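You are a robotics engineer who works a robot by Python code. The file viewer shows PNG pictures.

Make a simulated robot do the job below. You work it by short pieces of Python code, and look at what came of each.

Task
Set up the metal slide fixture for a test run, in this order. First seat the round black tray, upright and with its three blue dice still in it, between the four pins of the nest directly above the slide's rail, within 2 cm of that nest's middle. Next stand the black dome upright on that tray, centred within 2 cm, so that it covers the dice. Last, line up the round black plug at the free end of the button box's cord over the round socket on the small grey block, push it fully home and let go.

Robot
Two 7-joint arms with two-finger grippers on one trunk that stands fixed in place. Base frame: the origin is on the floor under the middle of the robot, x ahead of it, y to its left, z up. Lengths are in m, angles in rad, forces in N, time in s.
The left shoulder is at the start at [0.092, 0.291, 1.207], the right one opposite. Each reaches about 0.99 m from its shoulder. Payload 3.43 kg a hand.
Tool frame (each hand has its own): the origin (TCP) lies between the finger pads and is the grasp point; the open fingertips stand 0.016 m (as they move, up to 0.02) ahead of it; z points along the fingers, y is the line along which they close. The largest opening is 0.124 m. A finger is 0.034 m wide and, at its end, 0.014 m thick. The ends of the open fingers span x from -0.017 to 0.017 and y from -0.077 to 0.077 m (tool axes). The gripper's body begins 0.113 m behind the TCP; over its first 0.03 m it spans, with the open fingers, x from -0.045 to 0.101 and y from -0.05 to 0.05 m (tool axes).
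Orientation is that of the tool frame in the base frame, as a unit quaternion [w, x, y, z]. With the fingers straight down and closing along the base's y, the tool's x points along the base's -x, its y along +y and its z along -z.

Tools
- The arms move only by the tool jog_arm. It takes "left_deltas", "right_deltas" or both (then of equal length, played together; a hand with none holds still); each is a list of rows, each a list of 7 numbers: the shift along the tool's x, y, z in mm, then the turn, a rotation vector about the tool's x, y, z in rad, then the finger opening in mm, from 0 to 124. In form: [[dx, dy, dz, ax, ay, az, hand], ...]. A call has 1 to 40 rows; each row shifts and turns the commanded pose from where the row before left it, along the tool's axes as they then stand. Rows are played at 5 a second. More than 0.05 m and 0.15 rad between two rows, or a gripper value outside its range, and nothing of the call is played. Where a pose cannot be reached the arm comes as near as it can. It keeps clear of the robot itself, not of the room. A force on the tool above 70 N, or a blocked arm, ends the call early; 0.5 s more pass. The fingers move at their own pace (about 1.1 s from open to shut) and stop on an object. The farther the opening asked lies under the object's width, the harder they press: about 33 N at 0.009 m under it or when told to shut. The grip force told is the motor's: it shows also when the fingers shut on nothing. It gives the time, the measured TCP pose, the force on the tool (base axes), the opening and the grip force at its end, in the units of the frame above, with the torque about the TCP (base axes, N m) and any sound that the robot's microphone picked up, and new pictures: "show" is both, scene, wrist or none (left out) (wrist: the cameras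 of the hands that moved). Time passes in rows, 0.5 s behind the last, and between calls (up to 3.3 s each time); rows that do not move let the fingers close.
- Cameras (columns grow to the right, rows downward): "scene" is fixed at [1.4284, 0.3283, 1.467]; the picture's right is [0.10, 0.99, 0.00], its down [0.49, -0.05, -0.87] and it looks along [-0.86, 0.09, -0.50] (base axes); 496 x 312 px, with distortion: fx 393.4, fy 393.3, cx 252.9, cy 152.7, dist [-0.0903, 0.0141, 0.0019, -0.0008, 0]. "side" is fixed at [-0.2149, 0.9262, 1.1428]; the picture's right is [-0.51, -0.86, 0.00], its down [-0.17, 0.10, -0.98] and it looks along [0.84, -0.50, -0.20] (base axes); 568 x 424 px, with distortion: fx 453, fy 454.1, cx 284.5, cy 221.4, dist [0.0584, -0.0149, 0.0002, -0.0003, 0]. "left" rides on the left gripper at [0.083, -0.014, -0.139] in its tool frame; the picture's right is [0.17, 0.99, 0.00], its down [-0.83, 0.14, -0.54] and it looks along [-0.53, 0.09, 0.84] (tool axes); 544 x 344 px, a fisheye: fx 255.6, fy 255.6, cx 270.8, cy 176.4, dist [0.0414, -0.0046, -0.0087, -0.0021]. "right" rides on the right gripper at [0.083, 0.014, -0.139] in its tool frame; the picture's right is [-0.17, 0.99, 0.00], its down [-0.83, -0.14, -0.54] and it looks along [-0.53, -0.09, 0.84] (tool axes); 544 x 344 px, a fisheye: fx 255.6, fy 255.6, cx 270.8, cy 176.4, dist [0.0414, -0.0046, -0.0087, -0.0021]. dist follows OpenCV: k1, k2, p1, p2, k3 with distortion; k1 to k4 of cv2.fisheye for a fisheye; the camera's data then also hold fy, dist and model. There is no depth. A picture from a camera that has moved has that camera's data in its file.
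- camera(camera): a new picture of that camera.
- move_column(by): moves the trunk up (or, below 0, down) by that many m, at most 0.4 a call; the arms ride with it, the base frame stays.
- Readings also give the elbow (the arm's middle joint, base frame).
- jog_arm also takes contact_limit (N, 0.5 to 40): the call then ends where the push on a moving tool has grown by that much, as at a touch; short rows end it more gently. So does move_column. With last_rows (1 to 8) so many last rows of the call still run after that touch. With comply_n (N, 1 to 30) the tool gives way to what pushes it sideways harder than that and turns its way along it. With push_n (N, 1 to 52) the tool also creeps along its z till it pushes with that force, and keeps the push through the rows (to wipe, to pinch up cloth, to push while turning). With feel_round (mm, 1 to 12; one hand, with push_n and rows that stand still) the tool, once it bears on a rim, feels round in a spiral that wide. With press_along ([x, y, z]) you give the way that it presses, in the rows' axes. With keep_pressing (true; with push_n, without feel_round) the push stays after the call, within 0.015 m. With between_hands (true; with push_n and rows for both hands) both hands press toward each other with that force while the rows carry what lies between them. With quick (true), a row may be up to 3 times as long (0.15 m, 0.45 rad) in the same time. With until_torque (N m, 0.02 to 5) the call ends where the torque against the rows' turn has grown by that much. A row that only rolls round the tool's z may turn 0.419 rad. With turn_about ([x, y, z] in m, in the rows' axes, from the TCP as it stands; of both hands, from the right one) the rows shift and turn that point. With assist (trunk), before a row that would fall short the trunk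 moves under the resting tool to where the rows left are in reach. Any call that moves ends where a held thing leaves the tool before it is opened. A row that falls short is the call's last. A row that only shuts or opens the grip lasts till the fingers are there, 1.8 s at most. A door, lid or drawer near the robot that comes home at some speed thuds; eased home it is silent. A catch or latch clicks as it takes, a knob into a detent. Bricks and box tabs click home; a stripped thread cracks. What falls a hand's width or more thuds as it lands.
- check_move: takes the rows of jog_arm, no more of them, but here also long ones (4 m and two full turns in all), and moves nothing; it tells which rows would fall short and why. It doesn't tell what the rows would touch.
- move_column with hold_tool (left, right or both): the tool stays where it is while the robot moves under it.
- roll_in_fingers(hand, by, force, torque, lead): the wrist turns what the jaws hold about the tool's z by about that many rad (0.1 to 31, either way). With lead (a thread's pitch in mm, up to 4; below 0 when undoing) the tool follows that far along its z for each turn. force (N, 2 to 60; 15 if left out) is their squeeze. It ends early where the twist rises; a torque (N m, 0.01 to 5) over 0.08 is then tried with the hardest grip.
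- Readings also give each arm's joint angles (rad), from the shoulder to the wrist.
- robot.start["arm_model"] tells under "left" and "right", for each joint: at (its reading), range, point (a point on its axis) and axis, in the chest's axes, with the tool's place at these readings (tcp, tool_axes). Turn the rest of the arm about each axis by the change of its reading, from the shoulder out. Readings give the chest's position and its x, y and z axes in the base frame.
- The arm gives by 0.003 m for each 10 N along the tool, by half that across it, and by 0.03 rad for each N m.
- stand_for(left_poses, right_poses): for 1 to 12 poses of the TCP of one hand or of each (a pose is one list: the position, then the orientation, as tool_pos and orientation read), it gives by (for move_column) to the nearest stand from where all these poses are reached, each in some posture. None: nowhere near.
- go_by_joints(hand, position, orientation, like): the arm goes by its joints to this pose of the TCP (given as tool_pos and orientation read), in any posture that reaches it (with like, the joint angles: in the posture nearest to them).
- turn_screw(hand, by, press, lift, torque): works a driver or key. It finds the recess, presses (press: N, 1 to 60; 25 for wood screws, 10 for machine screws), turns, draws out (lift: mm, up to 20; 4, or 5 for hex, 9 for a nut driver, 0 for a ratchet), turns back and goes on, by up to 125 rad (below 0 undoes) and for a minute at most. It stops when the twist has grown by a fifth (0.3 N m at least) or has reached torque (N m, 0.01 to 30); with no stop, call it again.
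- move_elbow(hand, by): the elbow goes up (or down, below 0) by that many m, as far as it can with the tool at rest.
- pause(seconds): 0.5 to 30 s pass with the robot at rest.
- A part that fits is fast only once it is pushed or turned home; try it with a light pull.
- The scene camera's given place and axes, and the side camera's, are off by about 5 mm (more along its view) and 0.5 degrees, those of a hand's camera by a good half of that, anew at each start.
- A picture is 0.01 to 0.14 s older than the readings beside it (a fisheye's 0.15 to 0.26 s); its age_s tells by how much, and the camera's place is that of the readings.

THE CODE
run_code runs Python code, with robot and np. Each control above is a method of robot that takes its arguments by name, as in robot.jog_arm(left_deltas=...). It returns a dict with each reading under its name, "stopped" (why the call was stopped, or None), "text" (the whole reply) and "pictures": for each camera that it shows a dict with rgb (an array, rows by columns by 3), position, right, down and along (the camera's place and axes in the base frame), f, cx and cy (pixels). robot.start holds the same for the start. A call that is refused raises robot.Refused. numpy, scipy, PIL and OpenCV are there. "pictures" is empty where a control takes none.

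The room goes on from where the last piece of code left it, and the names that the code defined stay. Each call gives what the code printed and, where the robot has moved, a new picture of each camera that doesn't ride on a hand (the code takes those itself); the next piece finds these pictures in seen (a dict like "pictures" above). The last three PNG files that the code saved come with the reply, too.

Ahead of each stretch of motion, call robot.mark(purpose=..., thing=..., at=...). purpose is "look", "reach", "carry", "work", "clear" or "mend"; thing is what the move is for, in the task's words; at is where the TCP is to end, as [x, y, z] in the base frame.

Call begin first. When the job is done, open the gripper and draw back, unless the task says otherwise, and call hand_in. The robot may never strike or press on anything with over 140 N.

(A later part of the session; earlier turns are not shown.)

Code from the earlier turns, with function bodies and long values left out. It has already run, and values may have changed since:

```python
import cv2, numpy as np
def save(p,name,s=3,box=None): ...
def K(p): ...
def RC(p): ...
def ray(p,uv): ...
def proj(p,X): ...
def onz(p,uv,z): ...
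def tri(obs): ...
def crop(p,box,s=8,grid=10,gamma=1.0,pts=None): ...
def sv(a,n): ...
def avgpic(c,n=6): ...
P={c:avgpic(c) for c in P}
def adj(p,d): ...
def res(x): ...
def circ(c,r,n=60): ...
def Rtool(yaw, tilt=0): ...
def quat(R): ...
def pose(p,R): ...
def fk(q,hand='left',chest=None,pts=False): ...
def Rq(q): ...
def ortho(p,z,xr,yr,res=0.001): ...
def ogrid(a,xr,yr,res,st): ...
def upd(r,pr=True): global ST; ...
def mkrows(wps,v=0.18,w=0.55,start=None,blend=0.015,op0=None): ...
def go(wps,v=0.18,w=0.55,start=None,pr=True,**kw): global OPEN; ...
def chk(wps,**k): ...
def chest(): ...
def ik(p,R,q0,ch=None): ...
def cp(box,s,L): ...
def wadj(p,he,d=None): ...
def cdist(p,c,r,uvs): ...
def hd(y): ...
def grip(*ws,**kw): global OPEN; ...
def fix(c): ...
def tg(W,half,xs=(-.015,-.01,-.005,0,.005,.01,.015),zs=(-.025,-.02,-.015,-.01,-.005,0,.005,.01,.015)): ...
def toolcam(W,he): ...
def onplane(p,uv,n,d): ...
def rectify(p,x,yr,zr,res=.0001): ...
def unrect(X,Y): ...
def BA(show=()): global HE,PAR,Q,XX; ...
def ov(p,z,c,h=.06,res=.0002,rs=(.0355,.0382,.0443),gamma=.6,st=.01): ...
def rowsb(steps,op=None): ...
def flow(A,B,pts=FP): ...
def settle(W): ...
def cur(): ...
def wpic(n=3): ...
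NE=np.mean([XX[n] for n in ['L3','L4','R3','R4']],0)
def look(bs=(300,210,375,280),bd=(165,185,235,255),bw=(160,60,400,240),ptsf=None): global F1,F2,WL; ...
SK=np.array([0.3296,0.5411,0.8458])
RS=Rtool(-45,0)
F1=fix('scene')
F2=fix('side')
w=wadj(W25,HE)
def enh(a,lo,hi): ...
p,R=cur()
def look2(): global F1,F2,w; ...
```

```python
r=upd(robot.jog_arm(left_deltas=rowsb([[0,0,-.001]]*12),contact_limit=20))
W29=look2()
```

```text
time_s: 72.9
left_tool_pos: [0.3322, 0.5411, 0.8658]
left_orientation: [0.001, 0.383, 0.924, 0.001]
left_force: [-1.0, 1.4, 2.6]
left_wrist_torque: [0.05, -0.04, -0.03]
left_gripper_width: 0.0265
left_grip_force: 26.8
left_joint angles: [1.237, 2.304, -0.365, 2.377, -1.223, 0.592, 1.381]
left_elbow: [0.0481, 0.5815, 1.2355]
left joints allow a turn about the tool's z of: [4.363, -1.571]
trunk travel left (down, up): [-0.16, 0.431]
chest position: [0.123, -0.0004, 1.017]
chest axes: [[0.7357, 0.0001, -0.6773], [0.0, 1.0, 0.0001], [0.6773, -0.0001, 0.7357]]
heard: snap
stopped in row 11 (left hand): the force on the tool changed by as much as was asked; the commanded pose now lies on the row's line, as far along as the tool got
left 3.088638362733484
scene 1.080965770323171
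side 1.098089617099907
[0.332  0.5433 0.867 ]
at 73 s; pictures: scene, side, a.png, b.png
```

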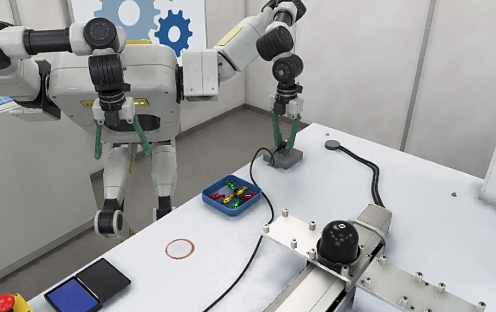

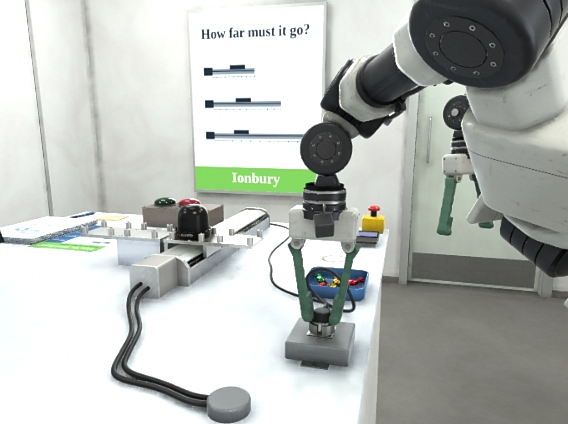

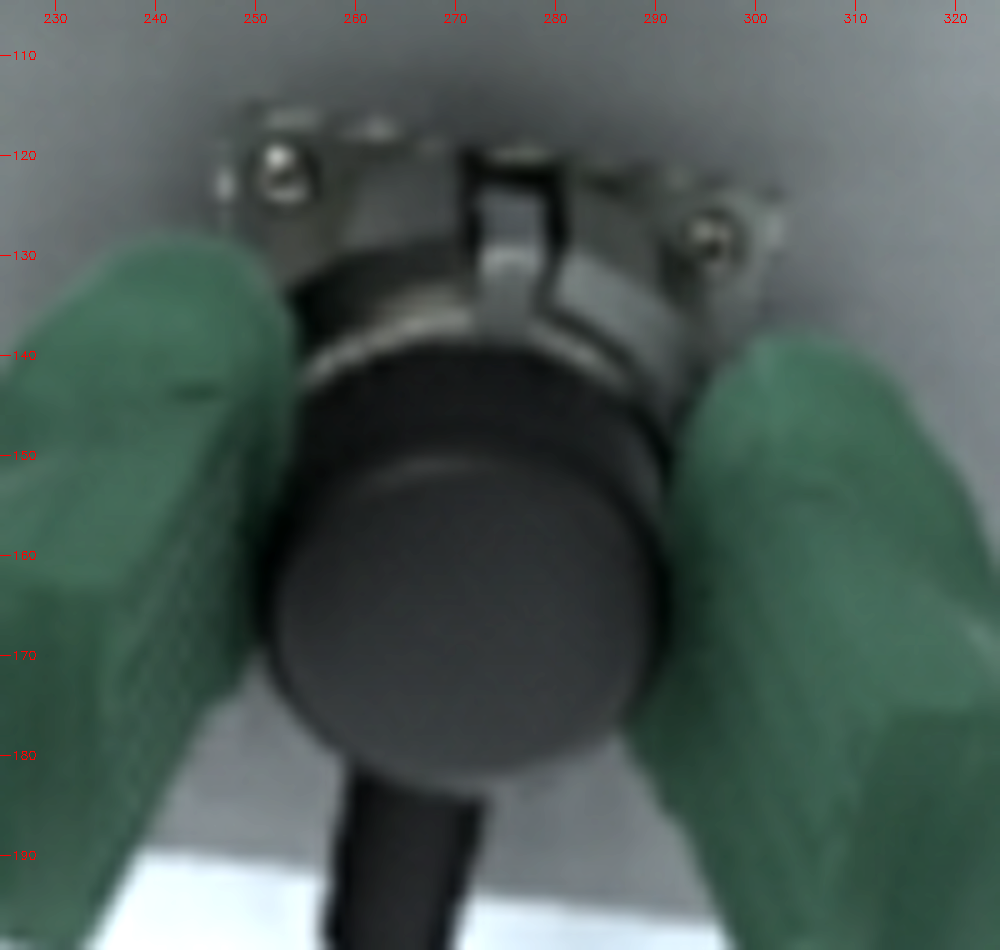

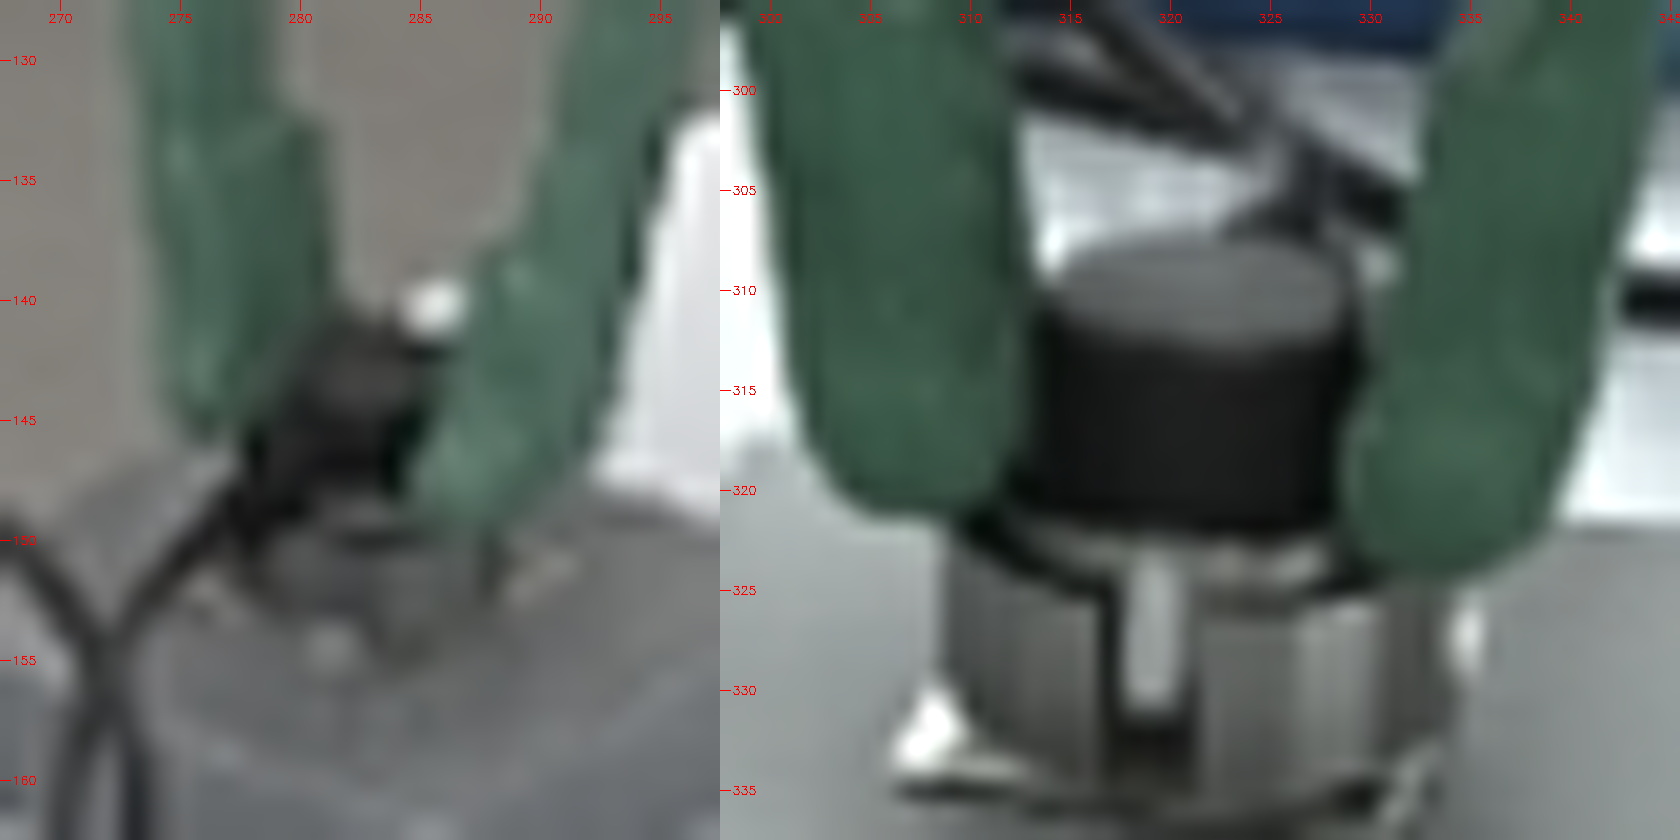

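```python
r=upd(robot.jog_arm(left_deltas=rowsb([[0,0,.0008]]*3+[[0,0,0]]*3)))
W30=look2()
```

```text
time_s: 74.1
left_tool_pos: [0.3322, 0.5411, 0.8658]
left_orientation: [0.001, 0.383, 0.924, 0.001]
left_force: [-1.2, -0.6, -5.0]
left_mean force: [-0.06, -1.1, -5.19]
left_wrist_torque: [0.07, -0.05, 0.05]
left_gripper_width: 0.0265
left_grip_force: 26.5
left_joint angles: [1.237, 2.306, -0.365, 2.379, -1.223, 0.592, 1.382]
left_elbow: [0.0488, 0.5857, 1.2364]
left joints allow a turn about the tool's z of: [4.363, -1.571]
trunk travel left (down, up): [-0.16, 0.431]
chest position: [0.1233, -0.0001, 1.017]
chest axes: [[0.7355, -0.0002, -0.6775], [0.0, 1.0, -0.0003], [0.6775, 0.0002, 0.7355]]
left 5.204291770783473
scene 1.0843285459494016
side 1.0965700172315724
[0.3321 0.5433 0.867 ]
at 74 s; pictures: scene, side, a.png, b.png
```

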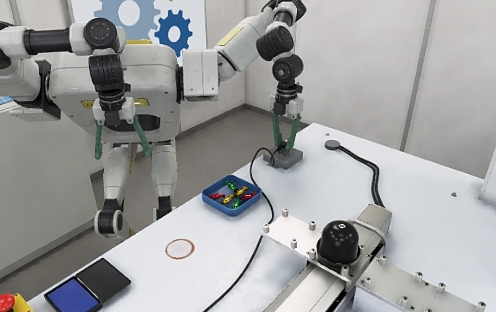

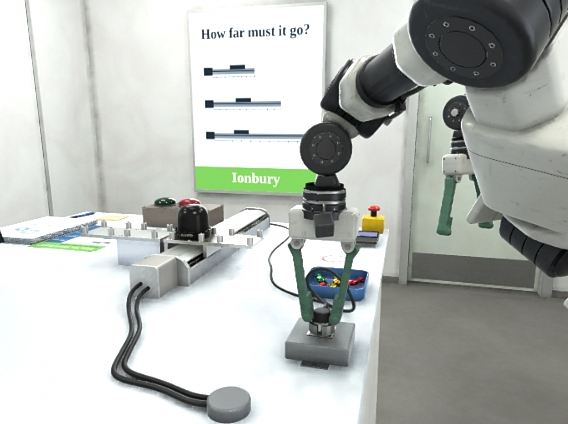

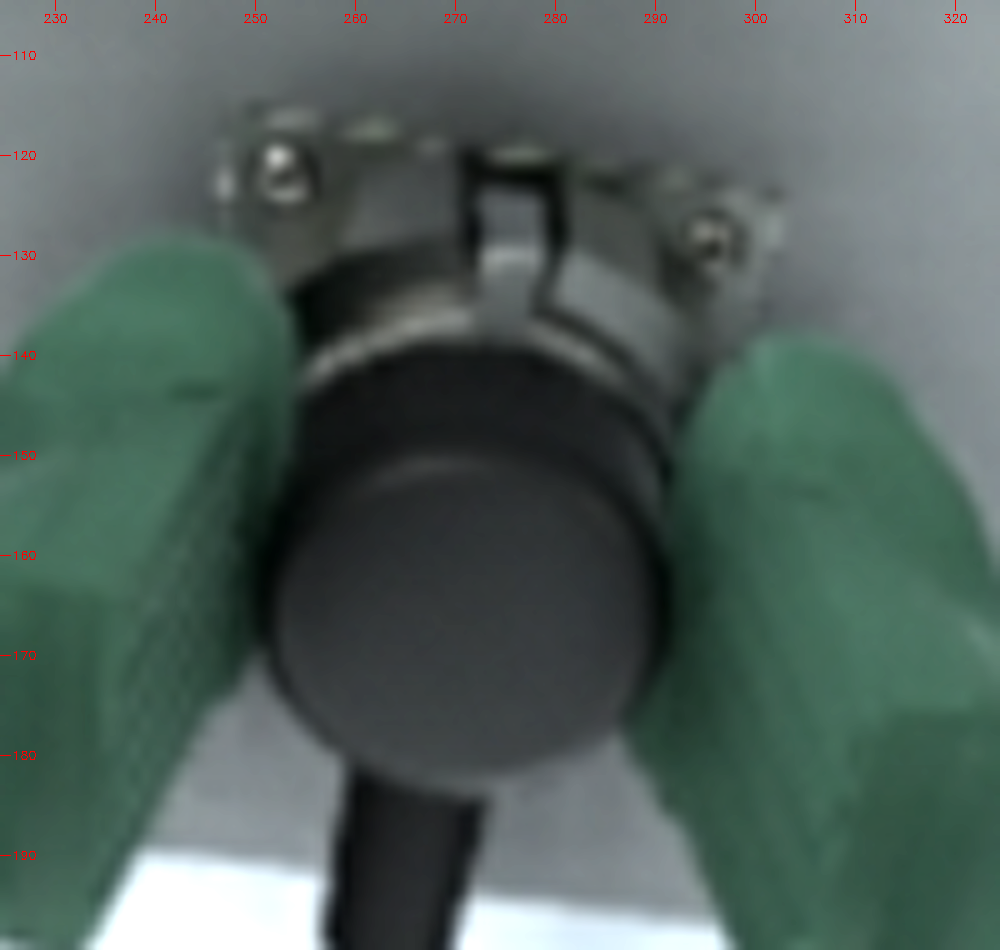

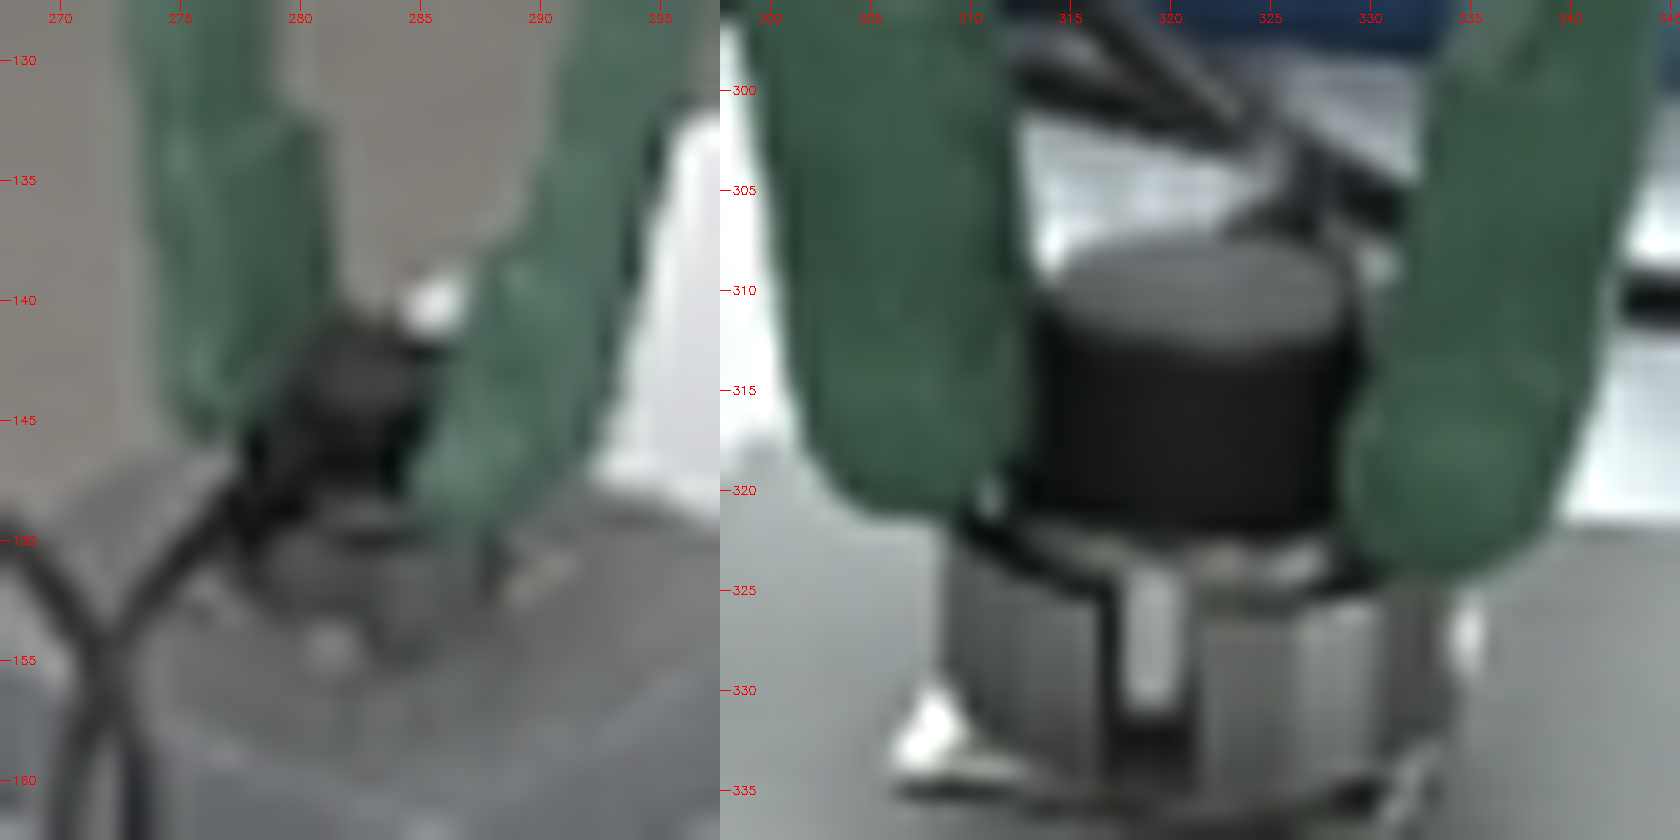

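```python
p,R=cur()
robot.mark(purpose='clear',thing='round black plug',at=list(map(float,p+[0,0,.12])))
upd(robot.jog_arm(left_deltas=rowsb([[0,0,-.0014]])+[[0,0,0,0,0,0,52.]]),False); OPEN=52.
go([(p+[0,0,.12],R,80)],v=.12)
W31=wpic();F1=fix('scene');F2=fix('side')
sv(np.vstack([np.hstack([crop(P['scene'],(0,100,496,312),2,0),]),crop(F1,(0,100,496,312),2,0),crop(P['side'],(0,180,496,424),2,0),crop(F2,(0,180,496,424),2,0)]),'a.png')
sv(np.hstack([crop(F1,(300,205,380,285),7,gamma=.7),crop(F2,(155,180,235,260),7,gamma=.7),crop(F2,(280,290,360,370),7)]),'b.png')
save(W31,'c.png',2)
print(tri([(F1,(341.3,225.6)),(F2,(193.5,204.3))]),NE)
```

```text
time_s: 77.1
left_tool_pos: [0.3306, 0.5404, 0.9849]
left_orientation: [0.002, 0.379, 0.925, 0.003]
left_force: [0.4, 0.2, -0.8]
left_wrist_torque: [0.01, 0.0, -0.01]
left_gripper_width: 0.081
left_grip_force: 0.0
left_joint angles: [1.203, 2.522, -0.195, 2.182, -1.326, 0.904, 1.194]
left_elbow: [0.0298, 0.5194, 1.2939]
left joints allow a turn about the tool's z of: [4.189, -1.745]
trunk travel left (down, up): [-0.16, 0.431]
chest position: [0.1232, -0.0002, 1.0171]
chest axes: [[0.7357, -0.0001, -0.6774], [0.0, 1.0, -0.0001], [0.6774, 0.0001, 0.7357]]
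rows 8 err mm [-1.7788 -1.8575 -0.5013] rot err [ 0.0015 -0.004   0.0077]
left 3.3455809377200345
scene 1.0837326670179424
side 1.0932187690380741
(array([0.8487, 0.5634, 0.9558]), [array([-0.9, -0.1]), array([-0.8, -0. ])]) [0.846  0.5648 0.8931]
at 77 s; pictures: scene, side, a.png, b.png, c.png
```

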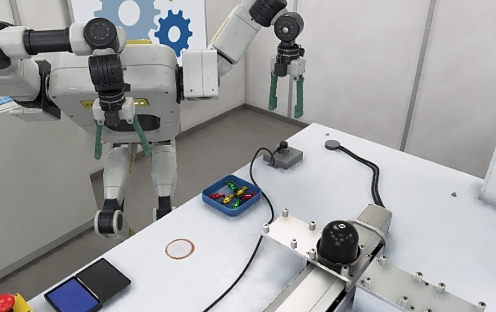

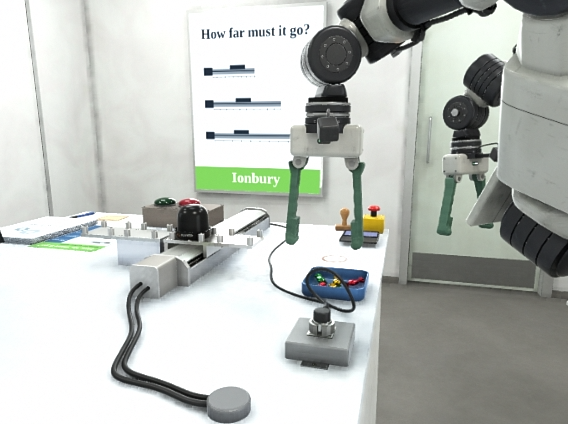

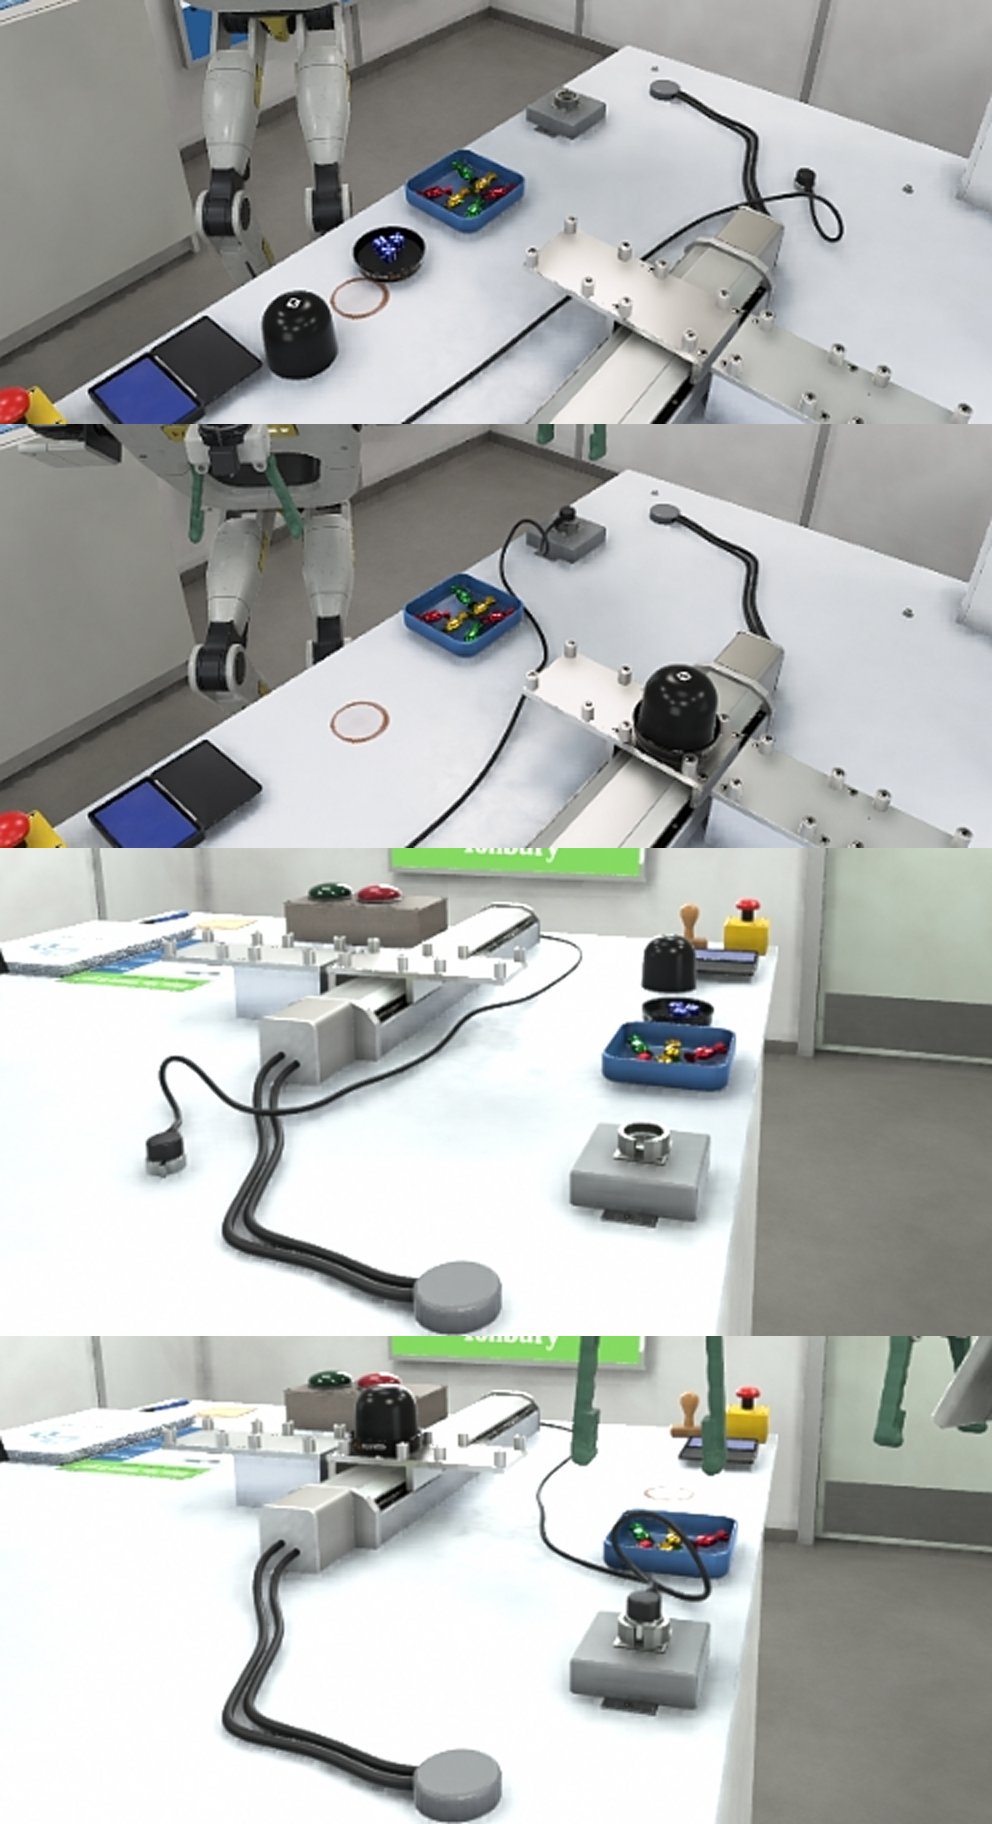

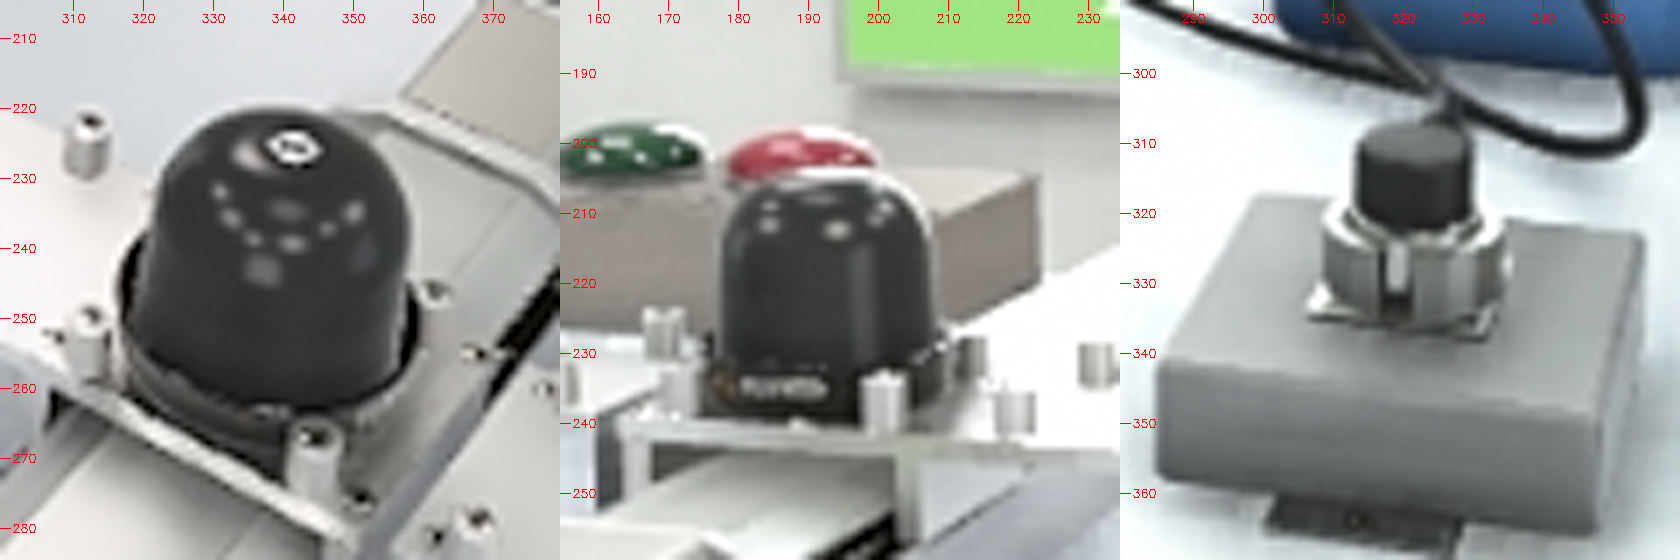

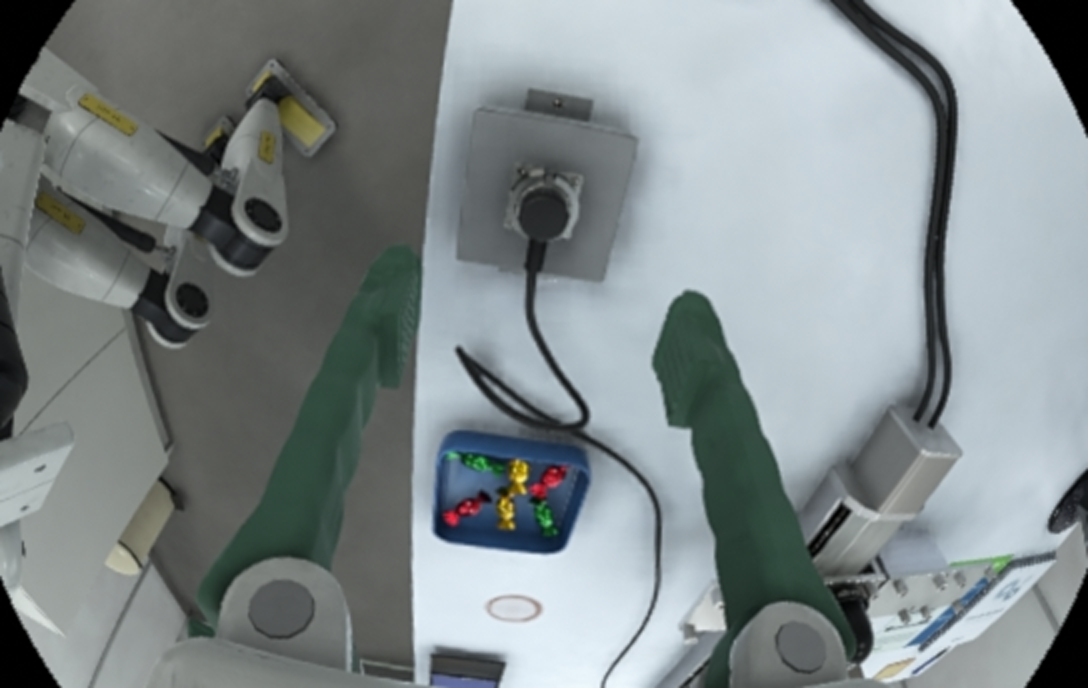

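Request:
hand_in()

```text
Handed in.
```

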